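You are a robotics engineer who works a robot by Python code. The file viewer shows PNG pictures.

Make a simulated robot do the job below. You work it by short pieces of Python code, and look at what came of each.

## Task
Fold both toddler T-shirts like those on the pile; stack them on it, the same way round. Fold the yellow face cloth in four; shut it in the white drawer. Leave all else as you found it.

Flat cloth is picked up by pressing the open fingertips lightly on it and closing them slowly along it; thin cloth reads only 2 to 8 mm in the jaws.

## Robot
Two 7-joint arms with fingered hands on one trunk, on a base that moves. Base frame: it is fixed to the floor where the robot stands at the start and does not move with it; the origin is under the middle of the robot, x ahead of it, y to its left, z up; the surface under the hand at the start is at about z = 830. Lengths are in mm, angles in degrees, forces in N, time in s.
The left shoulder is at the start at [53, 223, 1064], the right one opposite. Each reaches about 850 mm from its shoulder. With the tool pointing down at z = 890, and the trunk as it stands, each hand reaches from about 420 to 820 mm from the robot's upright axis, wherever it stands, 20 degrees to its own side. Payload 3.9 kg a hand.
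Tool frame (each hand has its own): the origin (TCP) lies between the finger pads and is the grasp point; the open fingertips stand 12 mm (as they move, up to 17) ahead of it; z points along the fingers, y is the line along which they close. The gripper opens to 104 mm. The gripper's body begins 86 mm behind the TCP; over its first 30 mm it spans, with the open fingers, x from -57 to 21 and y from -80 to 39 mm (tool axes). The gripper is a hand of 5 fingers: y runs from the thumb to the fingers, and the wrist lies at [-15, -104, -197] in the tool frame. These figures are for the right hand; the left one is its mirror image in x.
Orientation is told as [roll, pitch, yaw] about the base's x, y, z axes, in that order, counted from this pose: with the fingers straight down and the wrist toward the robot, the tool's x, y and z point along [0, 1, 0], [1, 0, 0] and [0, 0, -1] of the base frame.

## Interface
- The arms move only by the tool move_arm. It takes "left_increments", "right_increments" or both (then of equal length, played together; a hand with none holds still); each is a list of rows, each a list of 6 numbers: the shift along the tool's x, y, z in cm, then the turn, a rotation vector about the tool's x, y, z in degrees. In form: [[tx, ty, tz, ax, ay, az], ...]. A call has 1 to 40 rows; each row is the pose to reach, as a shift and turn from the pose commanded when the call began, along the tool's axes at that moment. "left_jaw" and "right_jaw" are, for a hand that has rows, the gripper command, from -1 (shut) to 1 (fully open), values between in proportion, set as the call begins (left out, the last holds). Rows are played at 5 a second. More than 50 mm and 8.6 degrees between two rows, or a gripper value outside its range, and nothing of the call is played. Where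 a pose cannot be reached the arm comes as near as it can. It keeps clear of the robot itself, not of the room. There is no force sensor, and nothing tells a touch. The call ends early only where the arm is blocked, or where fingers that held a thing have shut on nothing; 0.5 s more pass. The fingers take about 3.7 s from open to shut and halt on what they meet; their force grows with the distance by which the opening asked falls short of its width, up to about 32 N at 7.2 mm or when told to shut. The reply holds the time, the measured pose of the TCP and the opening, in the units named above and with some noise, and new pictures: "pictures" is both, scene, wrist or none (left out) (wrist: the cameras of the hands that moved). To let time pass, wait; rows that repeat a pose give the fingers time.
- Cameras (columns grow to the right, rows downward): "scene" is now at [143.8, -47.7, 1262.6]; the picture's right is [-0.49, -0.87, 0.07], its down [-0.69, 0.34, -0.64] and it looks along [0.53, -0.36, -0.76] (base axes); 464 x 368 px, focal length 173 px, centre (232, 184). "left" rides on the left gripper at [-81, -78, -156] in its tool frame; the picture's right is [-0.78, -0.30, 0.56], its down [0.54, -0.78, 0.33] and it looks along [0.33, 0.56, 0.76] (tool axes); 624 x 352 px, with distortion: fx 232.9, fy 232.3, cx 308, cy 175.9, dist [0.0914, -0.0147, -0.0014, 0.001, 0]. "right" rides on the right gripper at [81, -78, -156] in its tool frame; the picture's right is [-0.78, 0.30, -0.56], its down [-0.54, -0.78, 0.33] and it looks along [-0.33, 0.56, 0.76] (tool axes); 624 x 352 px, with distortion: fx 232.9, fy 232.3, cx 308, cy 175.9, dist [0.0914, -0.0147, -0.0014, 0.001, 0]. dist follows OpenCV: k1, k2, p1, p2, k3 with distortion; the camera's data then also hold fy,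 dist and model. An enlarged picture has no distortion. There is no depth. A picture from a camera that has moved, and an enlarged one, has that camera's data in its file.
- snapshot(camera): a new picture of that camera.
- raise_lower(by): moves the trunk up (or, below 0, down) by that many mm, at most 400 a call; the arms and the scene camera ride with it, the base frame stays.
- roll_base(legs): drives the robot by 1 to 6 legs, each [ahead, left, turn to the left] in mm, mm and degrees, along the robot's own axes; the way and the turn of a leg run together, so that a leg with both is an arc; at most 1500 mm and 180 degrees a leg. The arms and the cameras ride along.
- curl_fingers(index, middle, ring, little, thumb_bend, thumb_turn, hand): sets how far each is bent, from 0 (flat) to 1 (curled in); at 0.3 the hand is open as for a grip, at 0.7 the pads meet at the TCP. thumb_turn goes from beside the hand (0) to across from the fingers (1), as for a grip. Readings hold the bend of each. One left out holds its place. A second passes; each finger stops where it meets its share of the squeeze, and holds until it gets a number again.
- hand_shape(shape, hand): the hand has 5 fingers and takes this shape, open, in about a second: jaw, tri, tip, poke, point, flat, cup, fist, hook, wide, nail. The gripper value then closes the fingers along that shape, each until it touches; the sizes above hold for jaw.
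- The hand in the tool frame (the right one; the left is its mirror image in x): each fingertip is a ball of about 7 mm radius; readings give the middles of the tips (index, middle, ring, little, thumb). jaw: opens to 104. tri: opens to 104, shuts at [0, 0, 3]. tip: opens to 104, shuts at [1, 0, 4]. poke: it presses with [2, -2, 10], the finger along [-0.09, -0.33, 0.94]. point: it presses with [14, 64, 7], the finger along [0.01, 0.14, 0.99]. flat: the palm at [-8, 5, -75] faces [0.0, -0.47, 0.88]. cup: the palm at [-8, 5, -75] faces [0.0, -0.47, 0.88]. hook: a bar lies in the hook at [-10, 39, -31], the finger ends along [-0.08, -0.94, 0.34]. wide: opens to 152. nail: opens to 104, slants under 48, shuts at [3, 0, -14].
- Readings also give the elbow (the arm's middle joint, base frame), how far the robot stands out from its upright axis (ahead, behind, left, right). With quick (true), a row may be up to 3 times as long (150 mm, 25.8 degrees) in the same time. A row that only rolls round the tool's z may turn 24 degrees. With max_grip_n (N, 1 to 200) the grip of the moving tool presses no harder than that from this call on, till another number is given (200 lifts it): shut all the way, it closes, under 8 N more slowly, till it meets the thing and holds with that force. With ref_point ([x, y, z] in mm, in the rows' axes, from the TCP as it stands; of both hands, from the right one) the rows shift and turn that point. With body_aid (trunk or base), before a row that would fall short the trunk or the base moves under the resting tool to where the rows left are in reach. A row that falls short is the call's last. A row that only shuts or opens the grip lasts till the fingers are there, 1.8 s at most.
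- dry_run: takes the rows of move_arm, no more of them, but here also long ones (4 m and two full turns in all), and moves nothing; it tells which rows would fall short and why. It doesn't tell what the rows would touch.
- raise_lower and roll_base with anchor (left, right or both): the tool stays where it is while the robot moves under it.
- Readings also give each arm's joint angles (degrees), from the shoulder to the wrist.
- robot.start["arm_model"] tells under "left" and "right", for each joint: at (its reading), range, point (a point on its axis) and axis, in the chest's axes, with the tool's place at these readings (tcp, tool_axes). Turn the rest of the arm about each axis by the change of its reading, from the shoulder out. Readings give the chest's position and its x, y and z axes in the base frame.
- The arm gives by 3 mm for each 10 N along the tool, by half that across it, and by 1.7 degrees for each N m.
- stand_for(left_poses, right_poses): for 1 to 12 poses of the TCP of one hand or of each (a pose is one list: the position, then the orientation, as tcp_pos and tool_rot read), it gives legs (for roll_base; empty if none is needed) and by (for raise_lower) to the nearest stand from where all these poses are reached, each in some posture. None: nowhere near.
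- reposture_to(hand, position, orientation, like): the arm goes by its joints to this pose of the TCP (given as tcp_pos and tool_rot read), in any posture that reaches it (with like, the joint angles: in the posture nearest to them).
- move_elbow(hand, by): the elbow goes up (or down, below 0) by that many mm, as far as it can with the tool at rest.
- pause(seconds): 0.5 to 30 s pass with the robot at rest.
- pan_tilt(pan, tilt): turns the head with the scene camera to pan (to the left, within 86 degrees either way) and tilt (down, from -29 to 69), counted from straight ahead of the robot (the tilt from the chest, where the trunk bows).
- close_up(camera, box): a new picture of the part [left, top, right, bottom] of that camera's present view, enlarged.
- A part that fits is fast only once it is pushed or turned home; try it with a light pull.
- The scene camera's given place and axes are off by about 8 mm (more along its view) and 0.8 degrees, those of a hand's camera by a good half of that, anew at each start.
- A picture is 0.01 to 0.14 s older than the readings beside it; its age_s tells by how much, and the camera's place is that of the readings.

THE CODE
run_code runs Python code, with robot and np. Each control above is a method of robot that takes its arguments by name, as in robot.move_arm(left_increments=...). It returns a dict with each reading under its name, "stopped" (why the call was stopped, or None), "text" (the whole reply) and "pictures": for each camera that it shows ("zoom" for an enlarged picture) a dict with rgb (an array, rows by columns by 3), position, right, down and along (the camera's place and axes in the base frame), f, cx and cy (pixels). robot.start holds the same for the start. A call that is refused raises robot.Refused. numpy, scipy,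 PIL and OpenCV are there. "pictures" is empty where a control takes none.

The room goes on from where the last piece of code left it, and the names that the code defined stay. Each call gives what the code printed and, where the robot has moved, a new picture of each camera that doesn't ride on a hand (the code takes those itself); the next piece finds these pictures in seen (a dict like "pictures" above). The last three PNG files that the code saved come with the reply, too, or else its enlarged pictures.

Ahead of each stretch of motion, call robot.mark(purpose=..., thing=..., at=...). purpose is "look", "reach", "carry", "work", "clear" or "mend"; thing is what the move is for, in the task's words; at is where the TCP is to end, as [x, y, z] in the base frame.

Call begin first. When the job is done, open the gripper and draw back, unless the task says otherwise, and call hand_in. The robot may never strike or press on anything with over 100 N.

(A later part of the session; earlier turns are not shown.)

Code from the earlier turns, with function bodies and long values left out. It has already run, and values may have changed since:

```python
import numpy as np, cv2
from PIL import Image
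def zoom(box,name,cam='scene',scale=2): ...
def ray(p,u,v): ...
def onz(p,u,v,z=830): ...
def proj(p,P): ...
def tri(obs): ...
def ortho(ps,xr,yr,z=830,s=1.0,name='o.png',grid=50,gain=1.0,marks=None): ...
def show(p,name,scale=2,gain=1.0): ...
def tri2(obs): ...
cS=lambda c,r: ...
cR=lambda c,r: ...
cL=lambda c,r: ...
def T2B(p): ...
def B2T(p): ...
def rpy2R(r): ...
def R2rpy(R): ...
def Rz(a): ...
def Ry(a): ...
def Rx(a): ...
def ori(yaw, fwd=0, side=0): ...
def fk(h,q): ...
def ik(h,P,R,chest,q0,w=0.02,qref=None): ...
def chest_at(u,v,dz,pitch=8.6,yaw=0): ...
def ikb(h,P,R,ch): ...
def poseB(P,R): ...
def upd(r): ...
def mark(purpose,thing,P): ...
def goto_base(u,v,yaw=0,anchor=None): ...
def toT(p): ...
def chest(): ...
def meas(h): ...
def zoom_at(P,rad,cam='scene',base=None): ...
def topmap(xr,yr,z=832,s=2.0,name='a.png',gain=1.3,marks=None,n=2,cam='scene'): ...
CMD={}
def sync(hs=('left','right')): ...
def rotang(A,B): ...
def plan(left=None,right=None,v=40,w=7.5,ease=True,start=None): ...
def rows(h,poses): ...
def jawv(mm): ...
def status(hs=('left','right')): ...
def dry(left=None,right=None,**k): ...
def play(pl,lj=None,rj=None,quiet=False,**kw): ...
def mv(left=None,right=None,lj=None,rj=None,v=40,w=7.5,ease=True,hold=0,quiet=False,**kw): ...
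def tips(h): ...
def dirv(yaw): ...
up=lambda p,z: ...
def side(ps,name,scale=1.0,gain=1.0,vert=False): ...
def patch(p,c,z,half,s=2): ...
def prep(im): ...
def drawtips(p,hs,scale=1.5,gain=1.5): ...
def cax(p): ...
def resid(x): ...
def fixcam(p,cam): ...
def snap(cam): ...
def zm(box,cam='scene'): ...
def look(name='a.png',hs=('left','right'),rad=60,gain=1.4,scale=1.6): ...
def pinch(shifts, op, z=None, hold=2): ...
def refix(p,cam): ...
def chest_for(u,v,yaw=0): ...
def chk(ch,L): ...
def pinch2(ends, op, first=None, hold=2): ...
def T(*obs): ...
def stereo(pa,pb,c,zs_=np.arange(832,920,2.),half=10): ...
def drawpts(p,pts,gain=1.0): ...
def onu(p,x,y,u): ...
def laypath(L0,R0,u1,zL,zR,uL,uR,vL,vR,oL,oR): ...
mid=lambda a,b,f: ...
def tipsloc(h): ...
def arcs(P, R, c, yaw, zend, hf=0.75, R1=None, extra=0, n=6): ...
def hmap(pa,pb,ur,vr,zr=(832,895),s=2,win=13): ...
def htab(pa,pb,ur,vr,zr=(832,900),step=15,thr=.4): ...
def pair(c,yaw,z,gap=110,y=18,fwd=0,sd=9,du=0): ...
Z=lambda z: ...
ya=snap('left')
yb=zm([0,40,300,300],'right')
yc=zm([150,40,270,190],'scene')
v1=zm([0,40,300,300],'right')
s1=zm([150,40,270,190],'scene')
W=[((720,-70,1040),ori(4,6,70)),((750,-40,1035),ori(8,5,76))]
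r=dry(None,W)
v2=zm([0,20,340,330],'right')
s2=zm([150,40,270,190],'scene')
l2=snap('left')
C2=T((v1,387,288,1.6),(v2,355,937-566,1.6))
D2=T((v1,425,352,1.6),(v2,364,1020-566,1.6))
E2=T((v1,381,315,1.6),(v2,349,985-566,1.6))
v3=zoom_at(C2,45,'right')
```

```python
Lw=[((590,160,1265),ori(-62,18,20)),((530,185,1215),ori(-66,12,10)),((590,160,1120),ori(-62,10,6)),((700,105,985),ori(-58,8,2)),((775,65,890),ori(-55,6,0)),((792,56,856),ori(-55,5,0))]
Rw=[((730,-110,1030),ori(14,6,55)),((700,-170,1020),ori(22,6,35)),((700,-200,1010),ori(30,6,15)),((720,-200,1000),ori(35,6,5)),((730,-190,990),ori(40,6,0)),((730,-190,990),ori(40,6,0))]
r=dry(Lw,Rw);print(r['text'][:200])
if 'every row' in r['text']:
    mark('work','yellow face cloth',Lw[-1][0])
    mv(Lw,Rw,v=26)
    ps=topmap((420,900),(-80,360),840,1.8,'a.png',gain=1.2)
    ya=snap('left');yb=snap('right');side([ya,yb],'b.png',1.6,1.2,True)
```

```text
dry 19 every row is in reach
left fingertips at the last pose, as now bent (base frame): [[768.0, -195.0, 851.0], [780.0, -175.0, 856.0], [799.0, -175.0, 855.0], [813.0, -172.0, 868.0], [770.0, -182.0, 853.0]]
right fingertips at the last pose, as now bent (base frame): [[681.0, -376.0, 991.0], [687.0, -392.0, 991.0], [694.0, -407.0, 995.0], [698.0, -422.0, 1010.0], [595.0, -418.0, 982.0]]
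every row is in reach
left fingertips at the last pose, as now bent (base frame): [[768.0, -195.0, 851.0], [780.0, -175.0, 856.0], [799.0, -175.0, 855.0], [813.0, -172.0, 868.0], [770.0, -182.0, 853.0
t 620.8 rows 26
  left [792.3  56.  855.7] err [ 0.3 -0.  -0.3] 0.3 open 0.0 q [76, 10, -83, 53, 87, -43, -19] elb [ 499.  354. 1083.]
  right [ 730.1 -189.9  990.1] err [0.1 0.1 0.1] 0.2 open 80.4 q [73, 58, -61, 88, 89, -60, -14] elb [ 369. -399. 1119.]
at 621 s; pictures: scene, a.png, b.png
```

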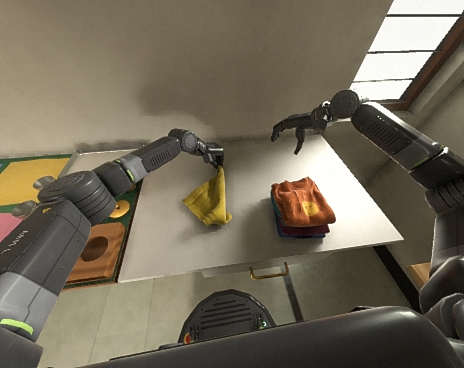

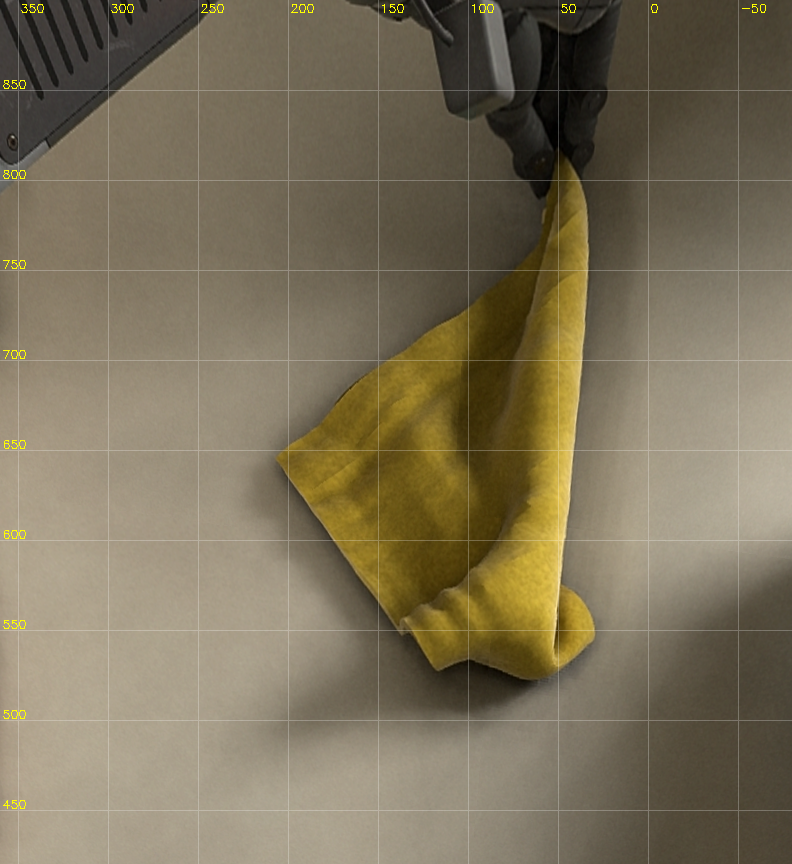

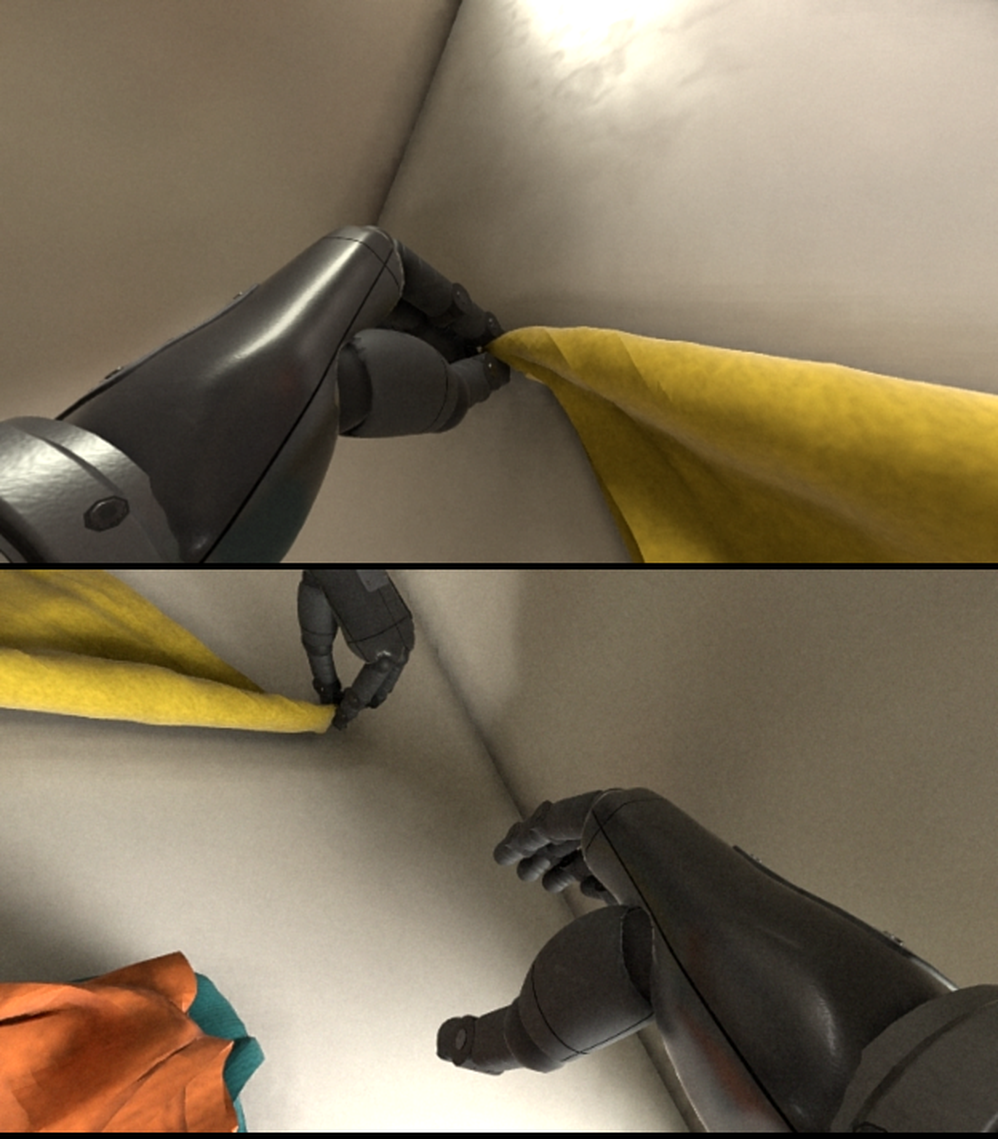

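```python
mark('reach','yellow face cloth corners',(645,205,885))
play({'left':[CMD['left']]*4},lj=40,quiet=True)
Lw=[((793,56,900),ori(-55,5,0)),((720,170,925),ori(-65,5,0)),((640,215,895),ori(-78,5,0))]
Rw=[((735,-170,985),ori(40,6,0)),((770,-70,950),ori(50,5,0)),((790,30,900),ori(60,4,0))]
mv(Lw,Rw,rj=40,v=30)
za=zoom_at((650,190,838),70,'left');zb=zoom_at((780,55,840),70,'right')
side([za,zb],'b.png',1.6,1.3,True)
zc=zoom_at((670,120,845),150,'scene');show(zc,'c.png',2,1.3)
ortho([za],(590,720),(130,260),838,4,'a.png',gain=1.3);ortho([zb],(720,850),(-10,120),840,4,'s.png',gain=1.3)
side([np.array(Image.open('a.png').convert('RGB')),np.array(Image.open('s.png').convert('RGB'))],'a.png',1,1)
show(zc,'c.png',2,1.3);side([za,zb],'b.png',1.6,1.3,True)
```

```text
t 626.2 rows 11
  left [640.8 215.5 894.6] err [ 0.8  0.5 -0.4] 0.2 open 40.8 q [72, 48, -77, 96, 102, -54, -40] elb [ 406.  543. 1095.]
  right [790.7  30.3 899.9] err [ 0.7  0.3 -0.1] 0.1 open 39.0 q [74, 22, -68, 60, 88, -57, -31] elb [ 483. -235. 1082.]
at 626 s; pictures: scene, a.png, c.png, b.png
```

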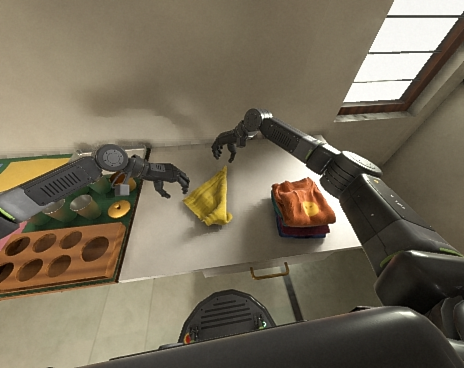

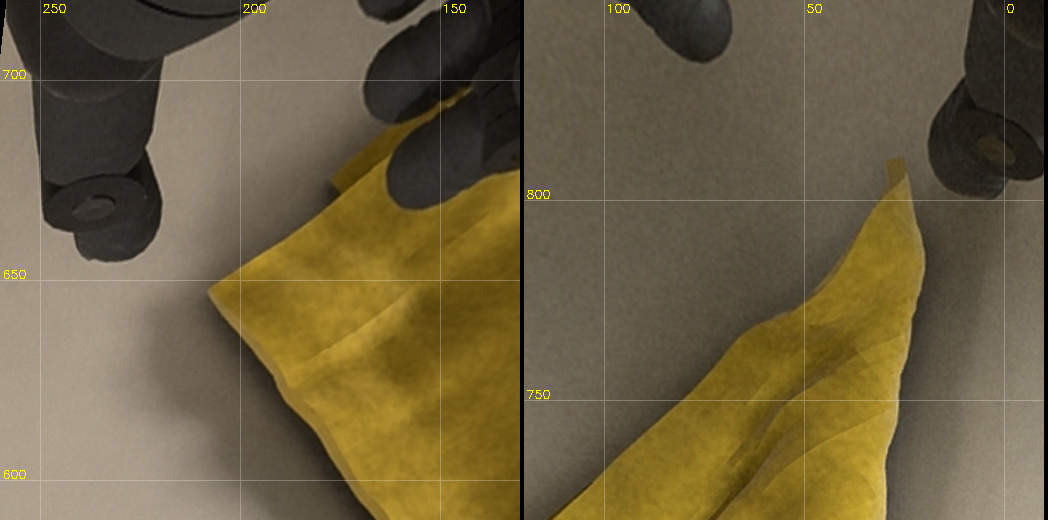

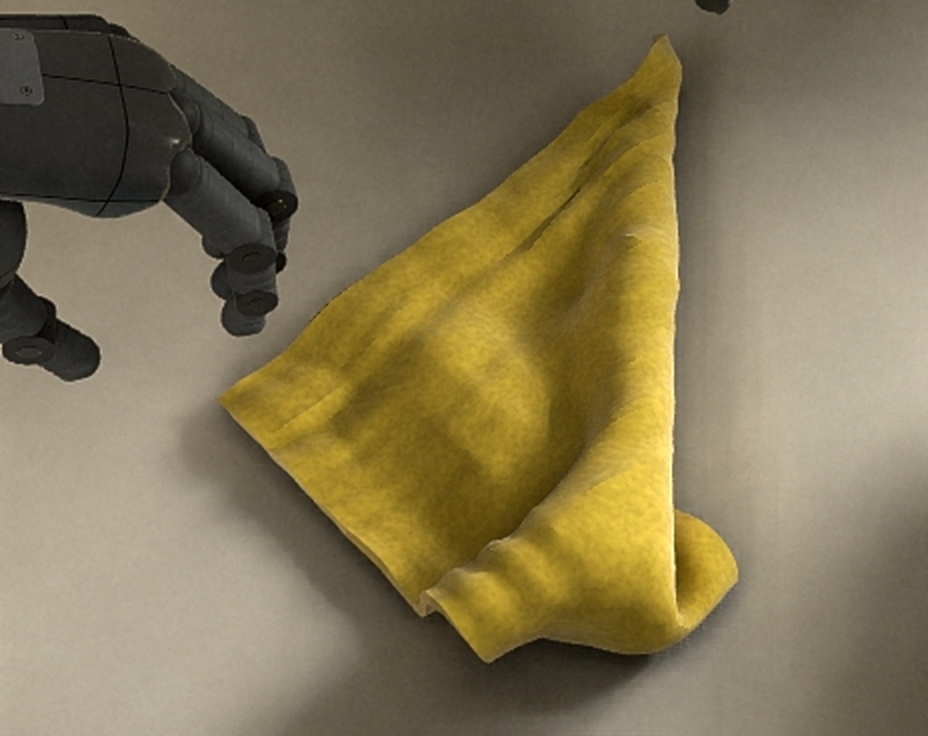

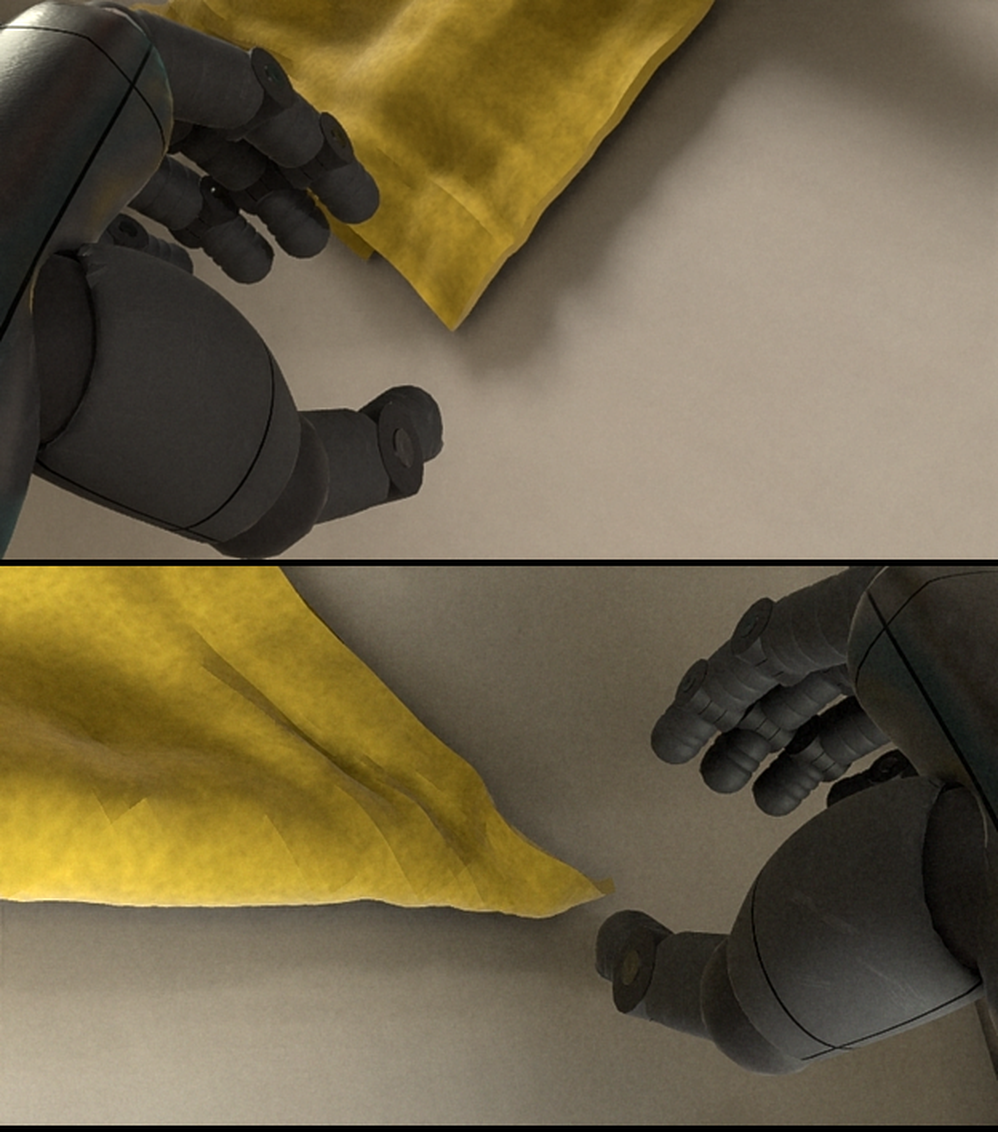

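```python
oL=ori(-53,5,0);oR=ori(72,1,0)
PL=np.array([640.3,188.6,843.]);PR=np.array([790,31,843.])
Lw=[(PL+(0,2,18),oL),(PL,oL)];Rw=[(PR+(0,0,18),oR),(PR,oR)]
r=dry(Lw,Rw);print(r['text'][:100])
mv(Lw,Rw,lj=35,v=16,hold=1)
print(tips('left')[[0,1,4]].round(1),tips('right')[[0,1,4]].round(1))
pinch2({'left':(PL+13*dirv(-53),ori(-53,13,0)),'right':(PR,oR)},39)
look('c.png',rad=50,gain=1.3)
oL0=ori(-50,15,15);oR0=ori(50,15,-15)
Lw=[((652,182,885),ori(-53,12,0)),((690,210,1000),ori(-52,13,8)),((735,228,1130),oL0)]
Rw=[((783,33,885),oR),((758,27,1000),ori(62,8,-7)),((735,24,1130),oR0)]
mark('work','yellow face cloth',Rw[-1][0])
mv(Lw,Rw,v=26,hold=4)
z2=zm([130,70,280,210],'scene');show(z2,'a.png',2.0,1.3)
look('b.png',rad=130,gain=1.3)
```

```text
dry 5 every row is in reach
left fingertips at the last pose, as now bent (base frame): [[671.0, -40.0, 841.0], [687.0, -34.0, 841.0], [703.0, -28.0, 844.0], [717.0, -24.0, 857.0], [658.0, 15.0, 837.0]]
right fingertips at the last pose, as now bent (base frame): [[774.0, -182.0, 839.0], [788.0, -192.0, 840.0], [801.0, -200.0, 844.0], [815.0, -208.0, 856.0], [747.0, -230.0, 840.0]]
every row is in reach
left fingertips at the last pose, as now bent (base frame): [[671.0, -40.0, 84
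t 627.7 rows 7
  left [640.7 189.2 845.5] err [0.4 0.6 2.5] 0.1 open 32.1 q [68, 47, -84, 105, 66, -41, 8] elb [ 404.  540. 1079.]
  right [790.2  31.4 843.3] err [0.2 0.4 0.3] 0.2 open 39.0 q [71, 14, -66, 43, 93, -62, -55] elb [ 489. -191. 1066.]
[[649.8 166.1 844.1]
 [664.9 175.5 843.9]
 [626.6 208.7 840.4]] [[793.6  58.8 839.9]
 [809.1  52.9 839.6]
 [782.3   5.  839.7]]
t 629.7 rows 8
  left [648.1 178.1 845.5] err [ 0.  -0.1  2.5] 0.2 open 0.0 q [64, 48, -83, 105, 62, -32, 8] elb [ 394.  544. 1066.]
  right [790.2  31.9 843.9] err [0.2 0.9 0.9] 0.2 open 0.0 q [71, 14, -66, 43, 93, -62, -55] elb [ 490. -190. 1066.]
t 634.0 rows 17
  left [ 735.   228.4 1129.9] err [ 0.   0.4 -0.1] 0.1 open 0.0 q [95, 46, -72, 100, 77, -58, 3] elb [ 423.  539. 1192.]
  right [ 734.9   25.  1130. ] err [-0.1  1.   0. ] 0.2 open 0.0 q [90, 35, -65, 98, 67, -65, 10] elb [ 463. -306. 1171.]
at 635 s; pictures: scene, c.png, a.png, b.png
```

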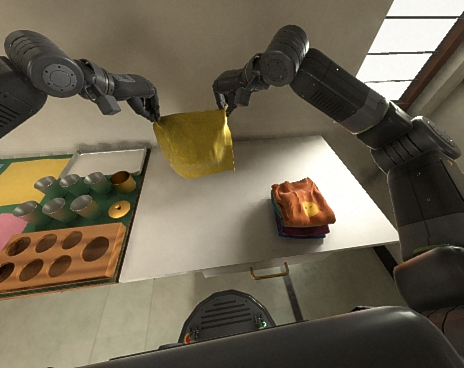

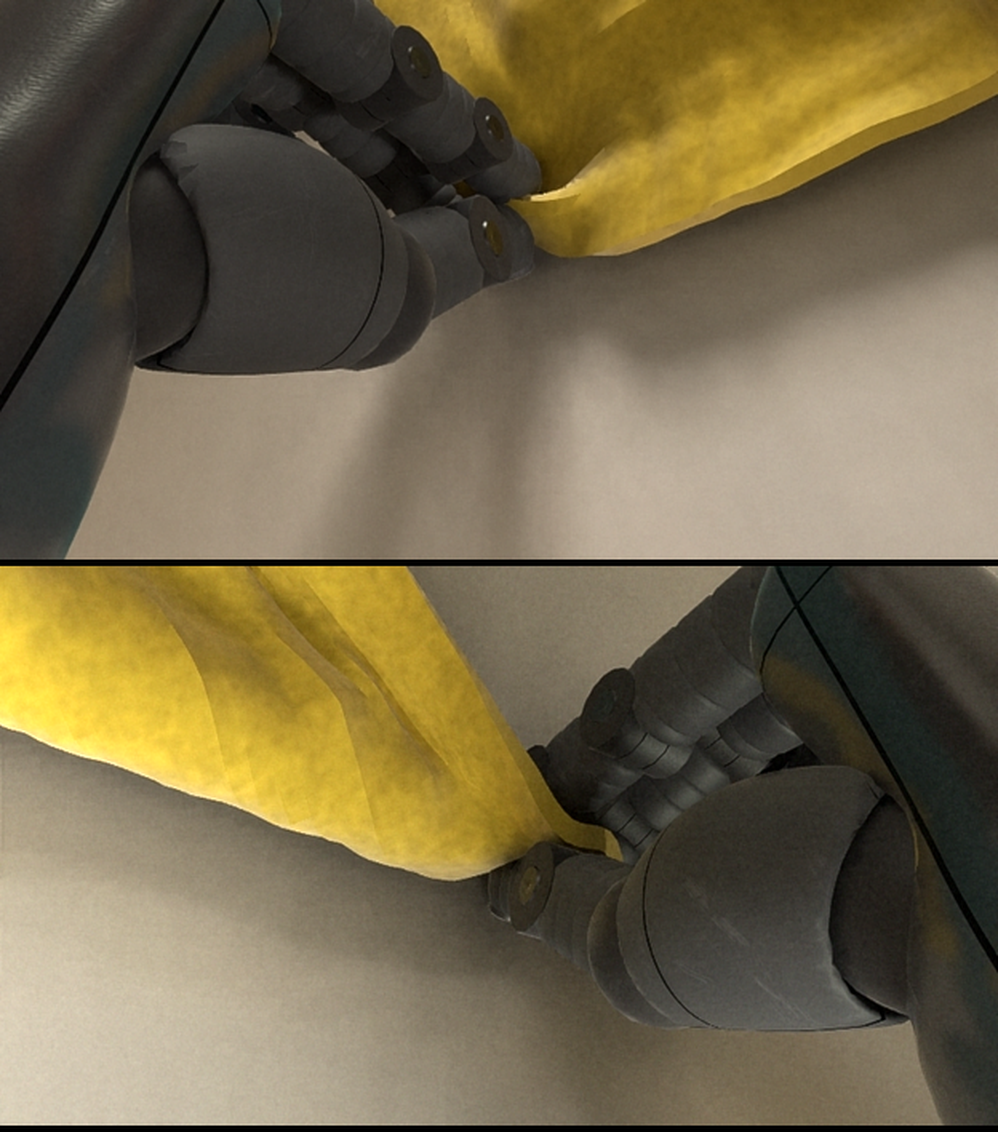

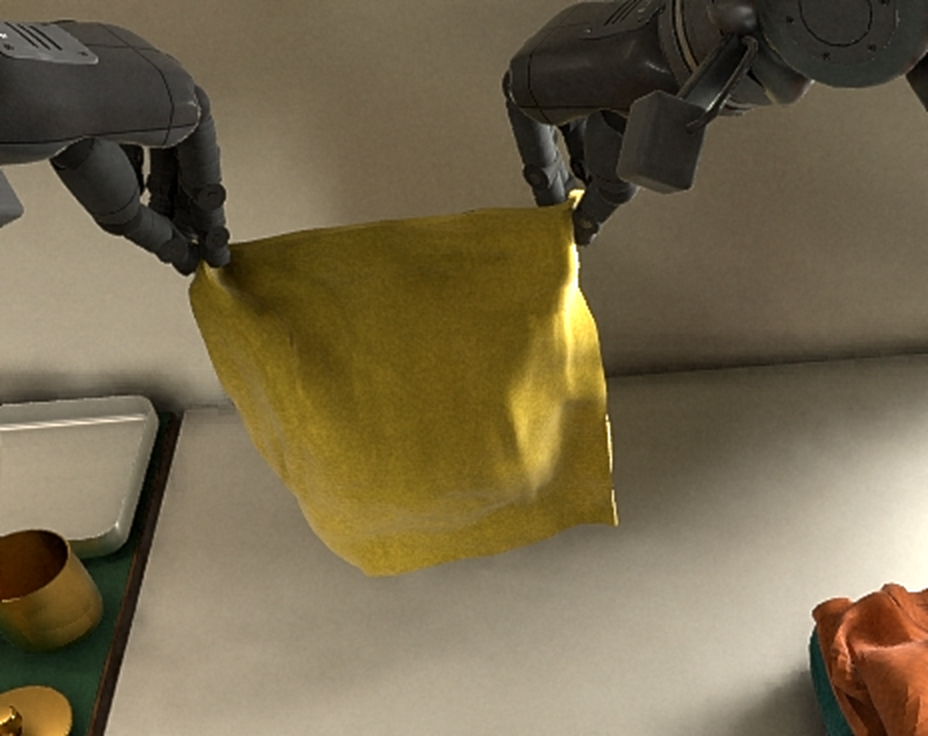

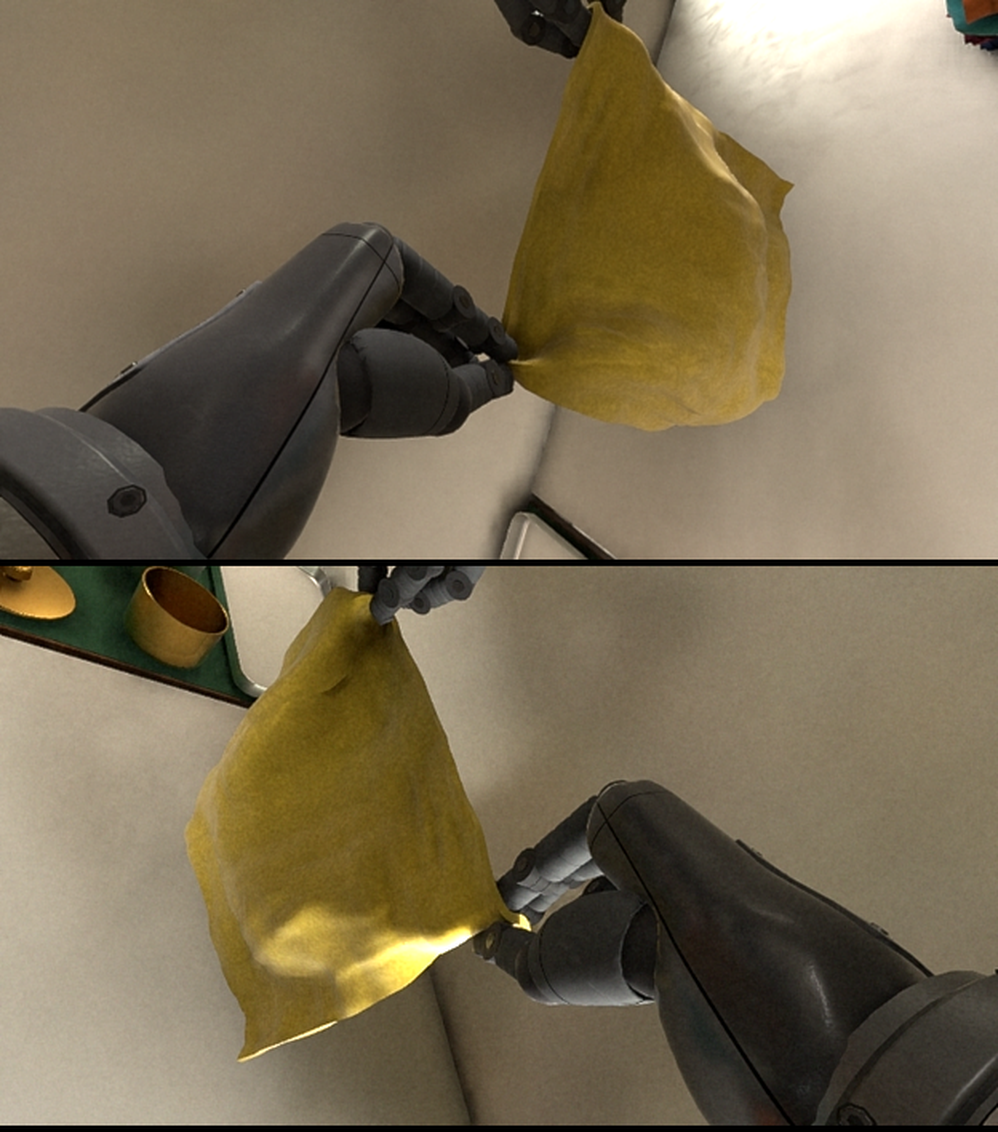

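```python
oL,oR=ori(-50,8,10),ori(52,8,-10)
path=[(800,1110),(812,1062),(745,990),(650,905),(590,868),(565,856)]
fs=[0,0,.2,.7,1,1]
Lw=[((u,230,z),mid(oL0,oL,f)) for (u,z),f in zip(path,fs)];Rw=[((u,23,z),mid(oR0,oR,f)) for (u,z),f in zip(path,fs)]
r=dry(Lw,Rw);print(r['text'][:60])
mark('work','yellow face cloth',Rw[-1][0])
mv(Lw,Rw,v=24)
ps=topmap((480,900),(-60,320),836,2,'a.png',gain=1.2)
look('b.png',rad=150,gain=1.2)
```

```text
dry 13 every row is in reach
left fingertips at the last pose, as now bent (base frame): [[605.0, 42.0, 851.0], [622.0, 52.0, 855.0], [633.0, 61.0, 861.0], [645.0, 66.0, 875.0], [607.0, 56.0, 852.0]]
right fingertips at the last pose, as now bent (base frame): [[547.0, -140.0, 850.0], [553.0, -154.0, 854.0], [561.0, -170.0, 861.0], [568.0, -181.0, 875.0], [543.0, -151.0, 852.0]]
every row is in reach
left fingertips at the last pose, as n
t 641.3 rows 20
  left [564.6 230.2 856.5] err [-0.4  0.2  0.5] 0.5 open 0.0 q [59, 60, -82, 128, 35, -45, 29] elb [ 336.  590. 1080.]
  right [564.5  23.5 856.2] err [-0.5  0.5  0.2] 0.3 open 0.0 q [55, 47, -77, 126, 31, -56, 30] elb [ 378. -357. 1034.]
at 641 s; pictures: scene, a.png, b.png
```

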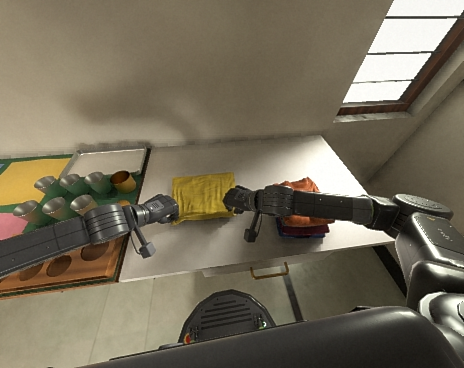

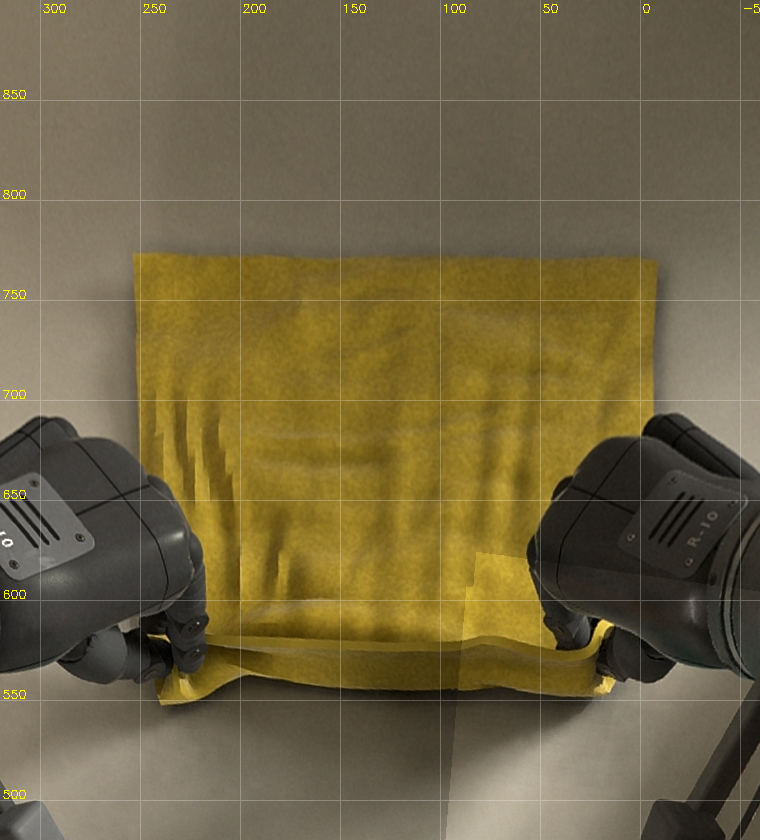

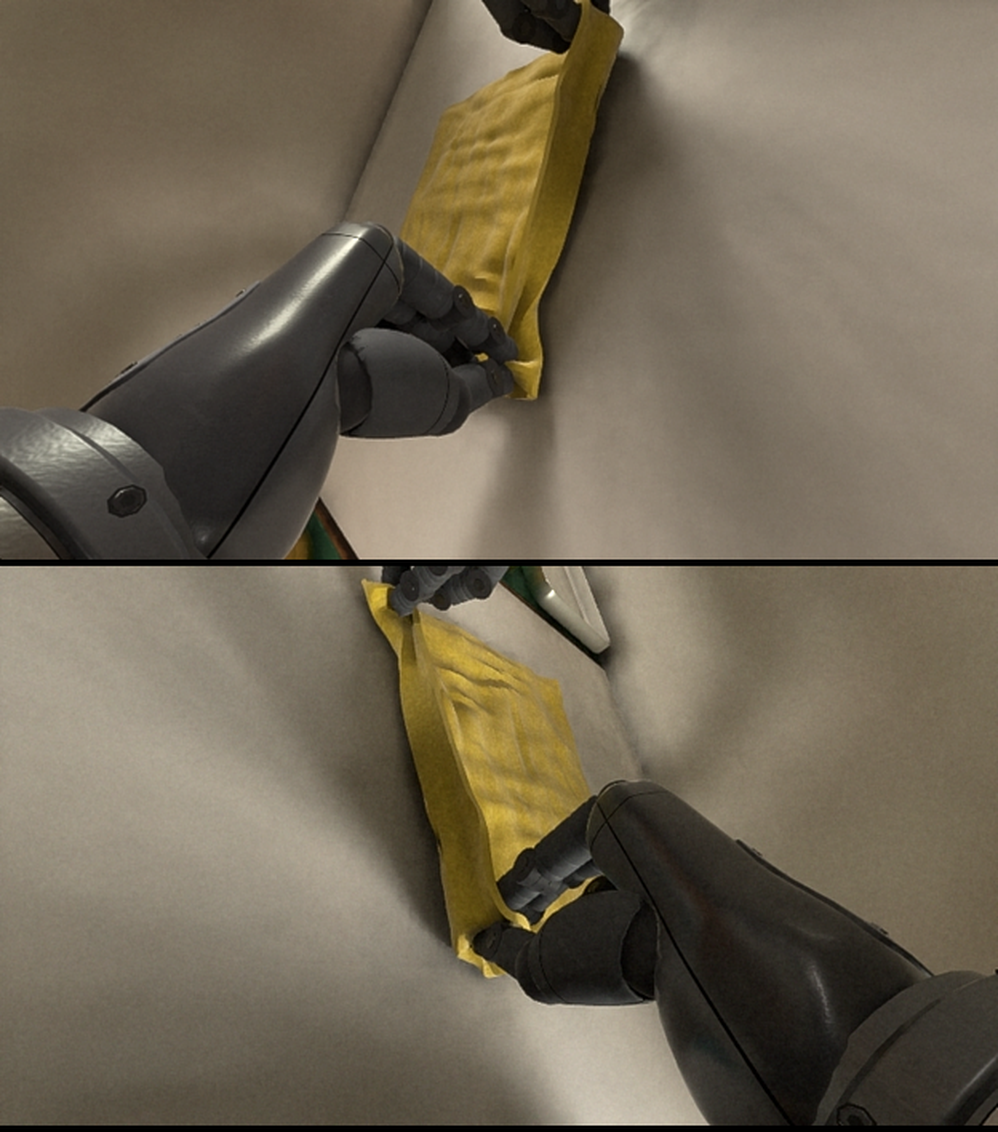

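```python
oL2,oR2=ori(-45,0,0),ori(45,0,0)
path=[(572,885),(602,922),(645,938),(695,924),(730,892),(746,857)]
Lw=[((u,230-2*i/5,z),mid(oL,oL2,(i+1)/6)) for i,(u,z) in enumerate(path)];Rw=[((u,23-6*i/5,z),mid(oR,oR2,(i+1)/6)) for i,(u,z) in enumerate(path)]
mark('work','yellow face cloth first fold',Rw[-1][0])
mv(Lw,Rw,v=20)
ps=topmap((560,860),(-60,320),838,2,'a.png',gain=1.3)
look('b.png',rad=80,gain=1.3)
```

```text
t 644.8 rows 15
  left [746.5 227.6 857.1] err [ 0.5 -0.4  0.1] 0.1 open 0.0 q [72, 37, -79, 80, 77, -49, -5] elb [ 442.  497. 1084.]
  right [746.3  18.  858. ] err [0.3 1.  1. ] 0.1 open 0.0 q [68, 29, -72, 79, 67, -54, 2] elb [ 458. -272. 1059.]
at 645 s; pictures: scene, a.png, b.png
```

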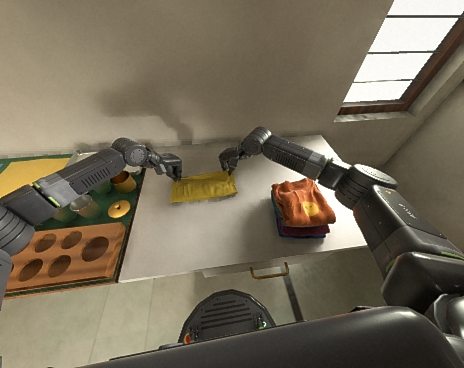

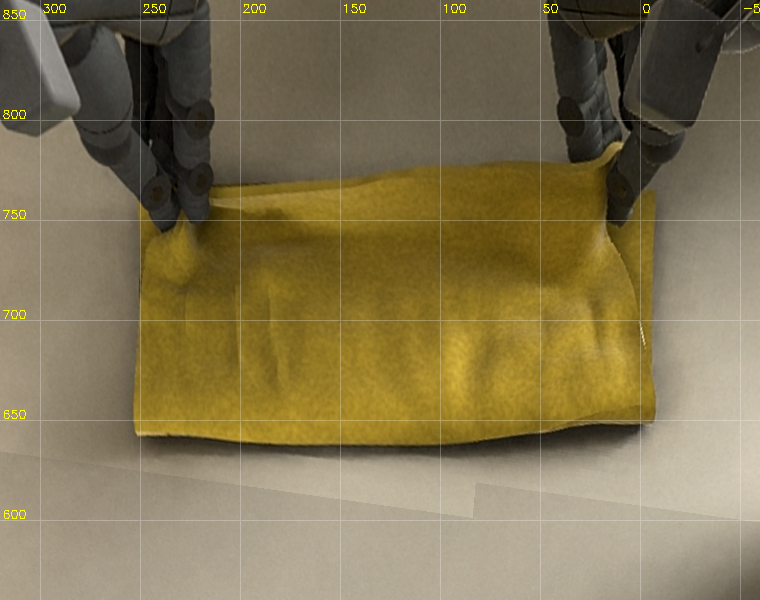

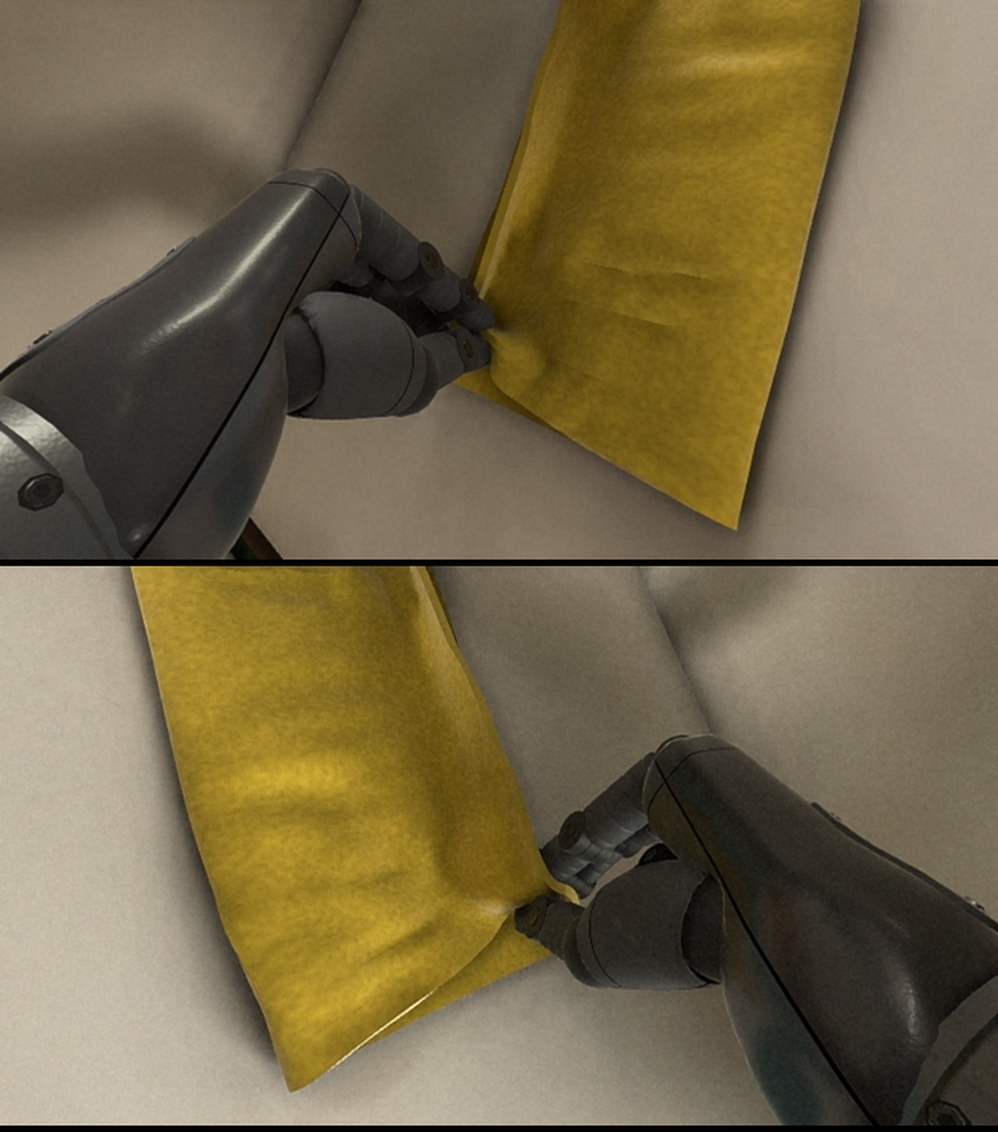

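```python
mv([((743,229,851),oL2)],[((729,13,851),oR2)],v=8,quiet=True)
mark('clear','yellow face cloth',(750,0,895))
play({'left':[CMD['left']]*4,'right':[CMD['right']]*4},lj=32,rj=32,quiet=True)
Lw=[((760,235,853),oL2),((778,243,854),oL2),((770,235,905),ori(-55,0,0))]
Rw=[((750,7,853),oR2),((775,-1,854),oR2),((765,-15,905),ori(60,3,0))]
mv(Lw,Rw,v=14)
ps=topmap((560,860),(-60,320),838,2,'a.png',gain=1.3)
look('b.png',rad=110,gain=1.3)
```

```text
t 650.7 rows 9
  left [770.5 235.7 905.1] err [0.5 0.7 0.1] 0.2 open 31.8 q [76, 34, -75, 70, 91, -57, -26] elb [ 458.  482. 1103.]
  right [765.2 -15.4 905.2] err [ 0.2 -0.4  0.2] 0.1 open 31.8 q [71, 30, -66, 70, 87, -59, -29] elb [ 461. -280. 1077.]
at 651 s; pictures: scene, a.png, b.png
```

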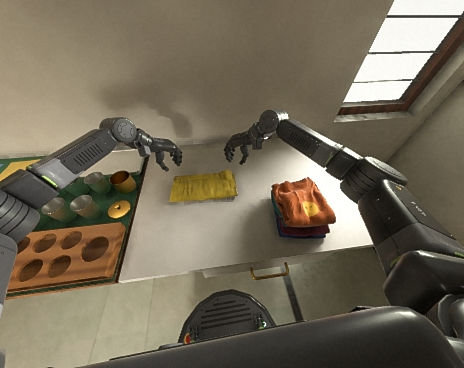

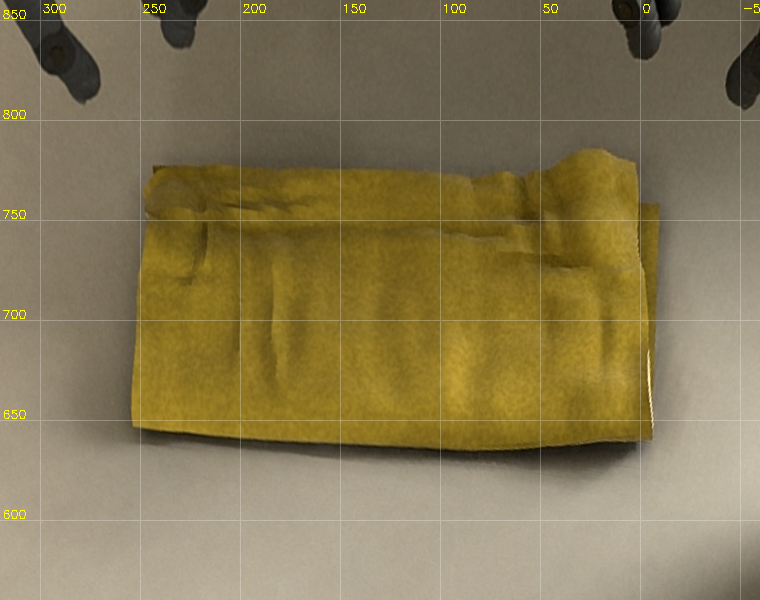

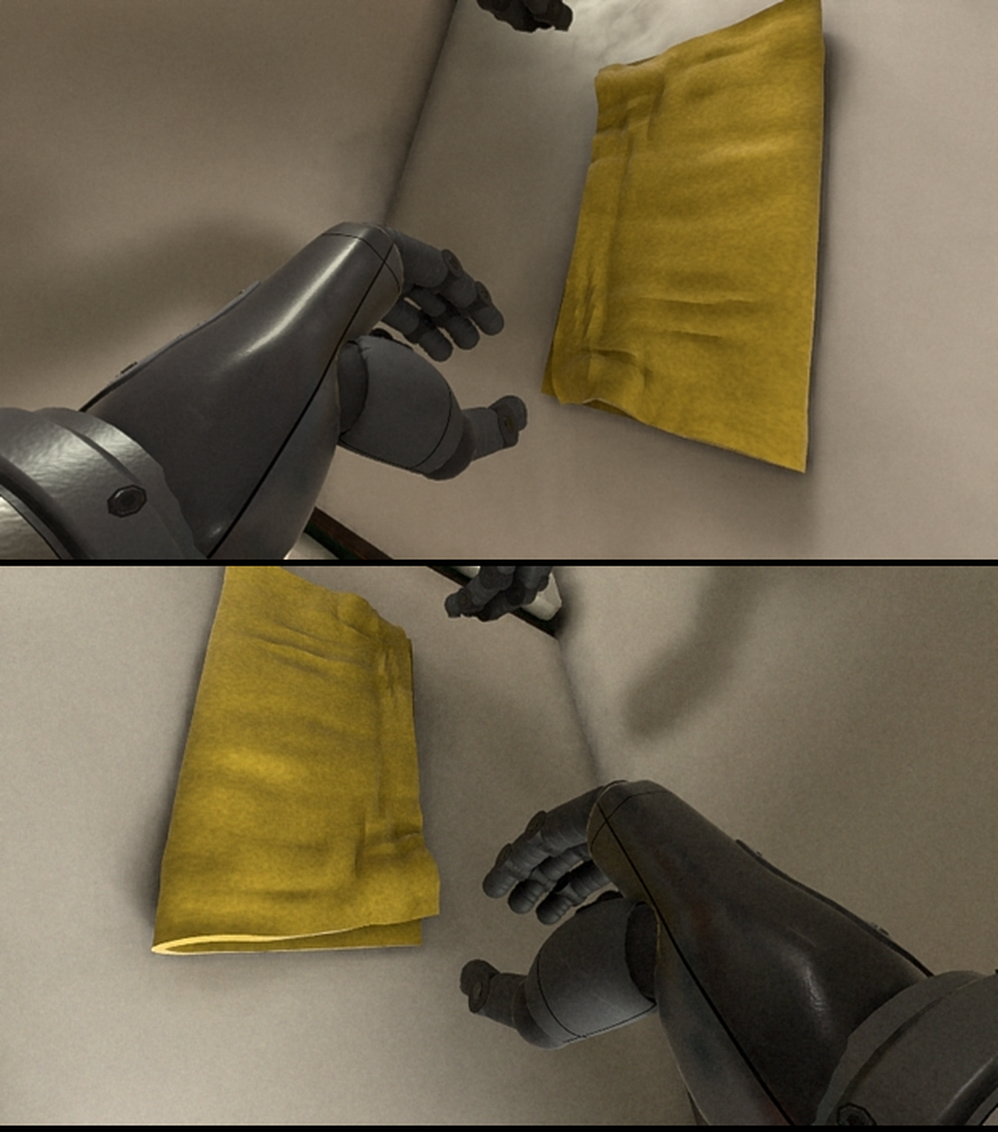

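```python
oL=ori(-88,6,0);PL=np.array([712,234,843.])
Lw=[((722,238,885),ori(-78,4,0)),(PL+(0,1,16),oL),(PL,oL)]
Rw=[((730,-70,960),ori(55,3,0)),((690,-110,1000),ori(50,3,0)),((675,-120,1010),ori(50,3,0))]
mark('reach','yellow face cloth left end',PL)
mv(Lw,Rw,lj=36,v=20,hold=1)
print(tips('left')[[0,1,4]].round(1))
pinch2({'left':(PL+14*dirv(-88),ori(-88,14,0))},36)
za=zoom_at(meas('left')[0],70,'left')
a=CMD['left'][0]
path=[(212,872),(182,908),(135,928),(88,914),(55,885),(40,858)]
Lw=[((a[0]-5*i/5,v_,z),mid(CMD['left'][1],ori(-88,-8,0),(i+1)/6)) for i,(v_,z) in enumerate(path)]
mark('work','yellow face cloth second fold',Lw[-1][0])
mv(Lw,v=20)
zb=zoom_at(meas('left')[0]+(0,40,-10),110,'left');zr=zoom_at((710,50,845),110,'right')
side([za,zb],'b.png',1.6,1.3,True);show(zr,'c.png',1.6,1.3)
ps=topmap((590,830),(-60,200),840,2.5,'a.png',gain=1.3)
```

```text
t 654.0 rows 11
  left [712.8 233.2 845.7] err [ 0.8 -0.8  2.7] 0.1 open 34.8 q [67, 33, -69, 63, 109, -68, -71] elb [ 445.  478. 1058.]
  right [ 675.5 -119.7 1010.3] err [0.5 0.3 0.3] 0.4 open 31.8 q [75, 56, -61, 100, 89, -66, -10] elb [ 378. -393. 1124.]
[[707.7 207.4 844.5]
 [725.3 208.1 844.3]
 [711.4 259.3 839.8]]
t 656.1 rows 8
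  left [714.  219.7 847.2] err [ 1.5 -0.3  4.2] 0.2 open 0.0 q [63, 32, -64, 61, 114, -68, -76] elb [ 441.  474. 1043.]
t 659.9 rows 14
  left [707.7  39.2 858.5] err [ 0.2 -0.8  0.5] 0.2 open 0.0 q [77, 6, -81, 54, 93, -66, -45] elb [ 502.  327. 1091.]
at 660 s; pictures: scene, b.png, c.png, a.png
```

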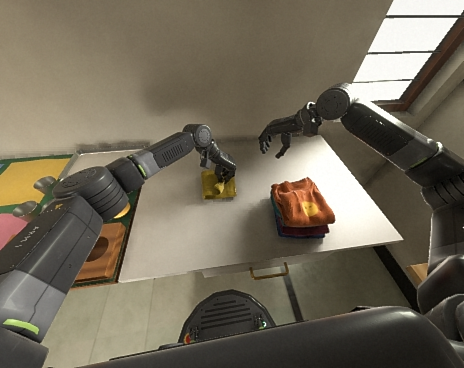

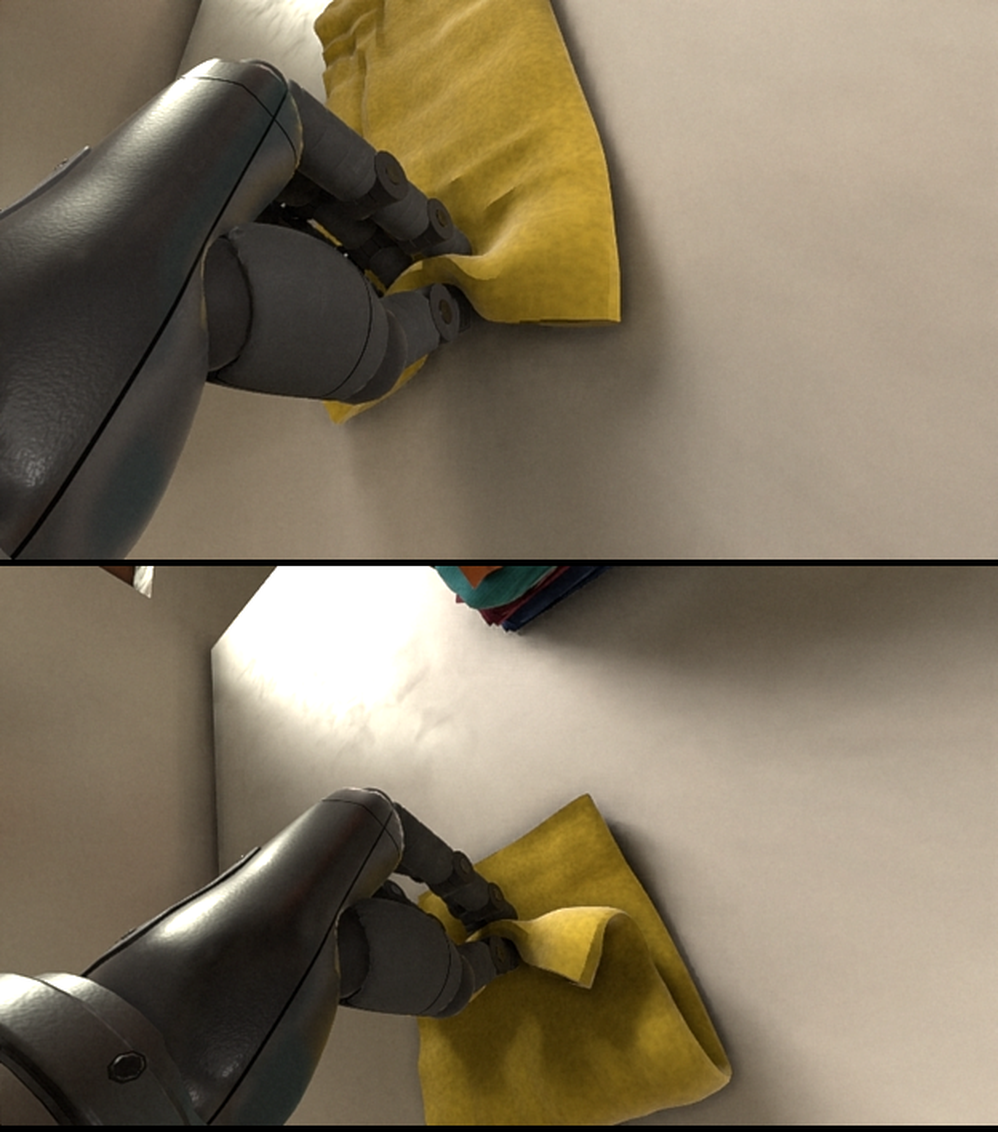

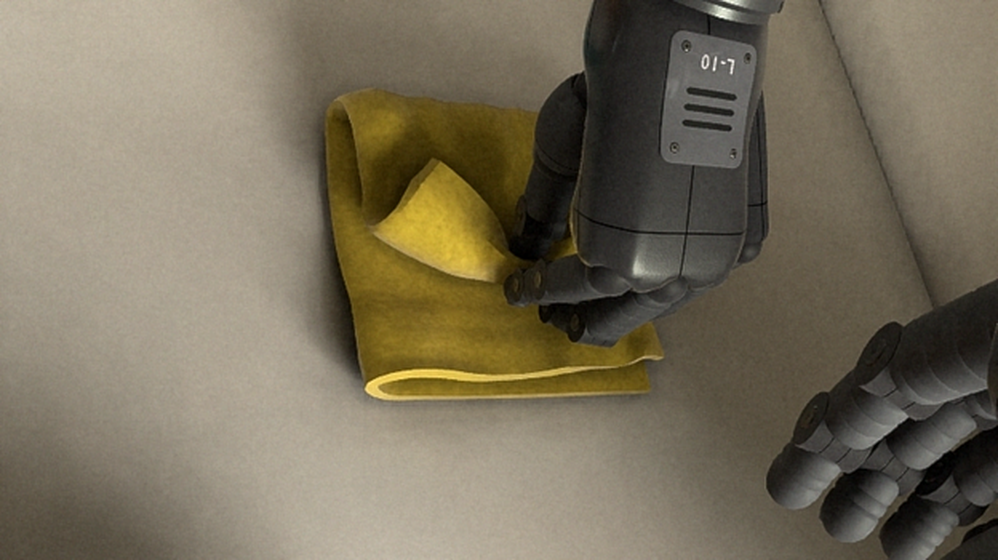

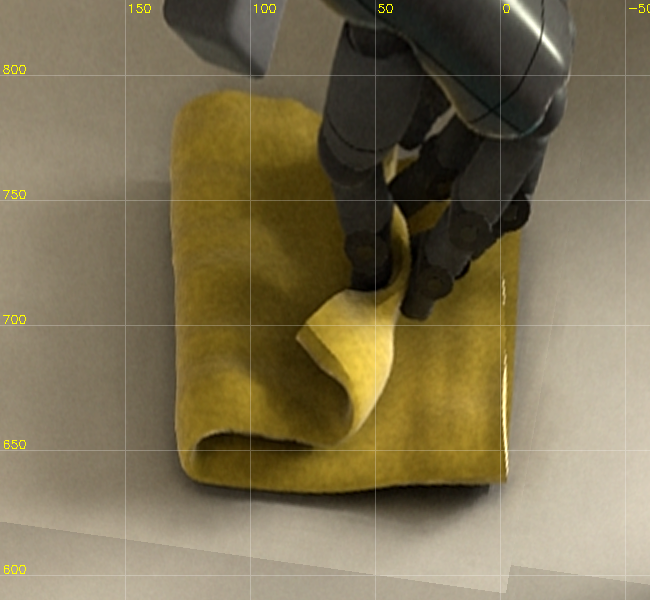

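```python
o=CMD['left'][1]
mv([((703,31,857),o)],v=8,quiet=True)
mark('clear','yellow face cloth',(700,-30,910))
play({'left':[CMD['left']]*4},lj=32,quiet=True)
mv([((700,5,858),ori(-88,-3,0)),((698,-34,857),ori(-88,0,0)),((695,-25,915),ori(-80,0,0))],v=13)
zb=zoom_at((705,60,845),110,'left');zr=zoom_at((710,50,845),110,'right')
side([zb,zr],'b.png',1.6,1.3,True)
zc=zoom_at((705,60,845),100,'scene');show(zc,'c.png',2,1.3)
ps=topmap((590,830),(-60,200),842,2.5,'a.png',gain=1.3)
```

```text
t 666.0 rows 11
  left [694.5 -24.4 914.9] err [-0.5  0.6 -0.1] 0.3 open 31.8 q [80, 5, -80, 63, 92, -59, -28] elb [ 506.  323. 1108.]
at 666 s; pictures: scene, b.png, c.png, a.png
```

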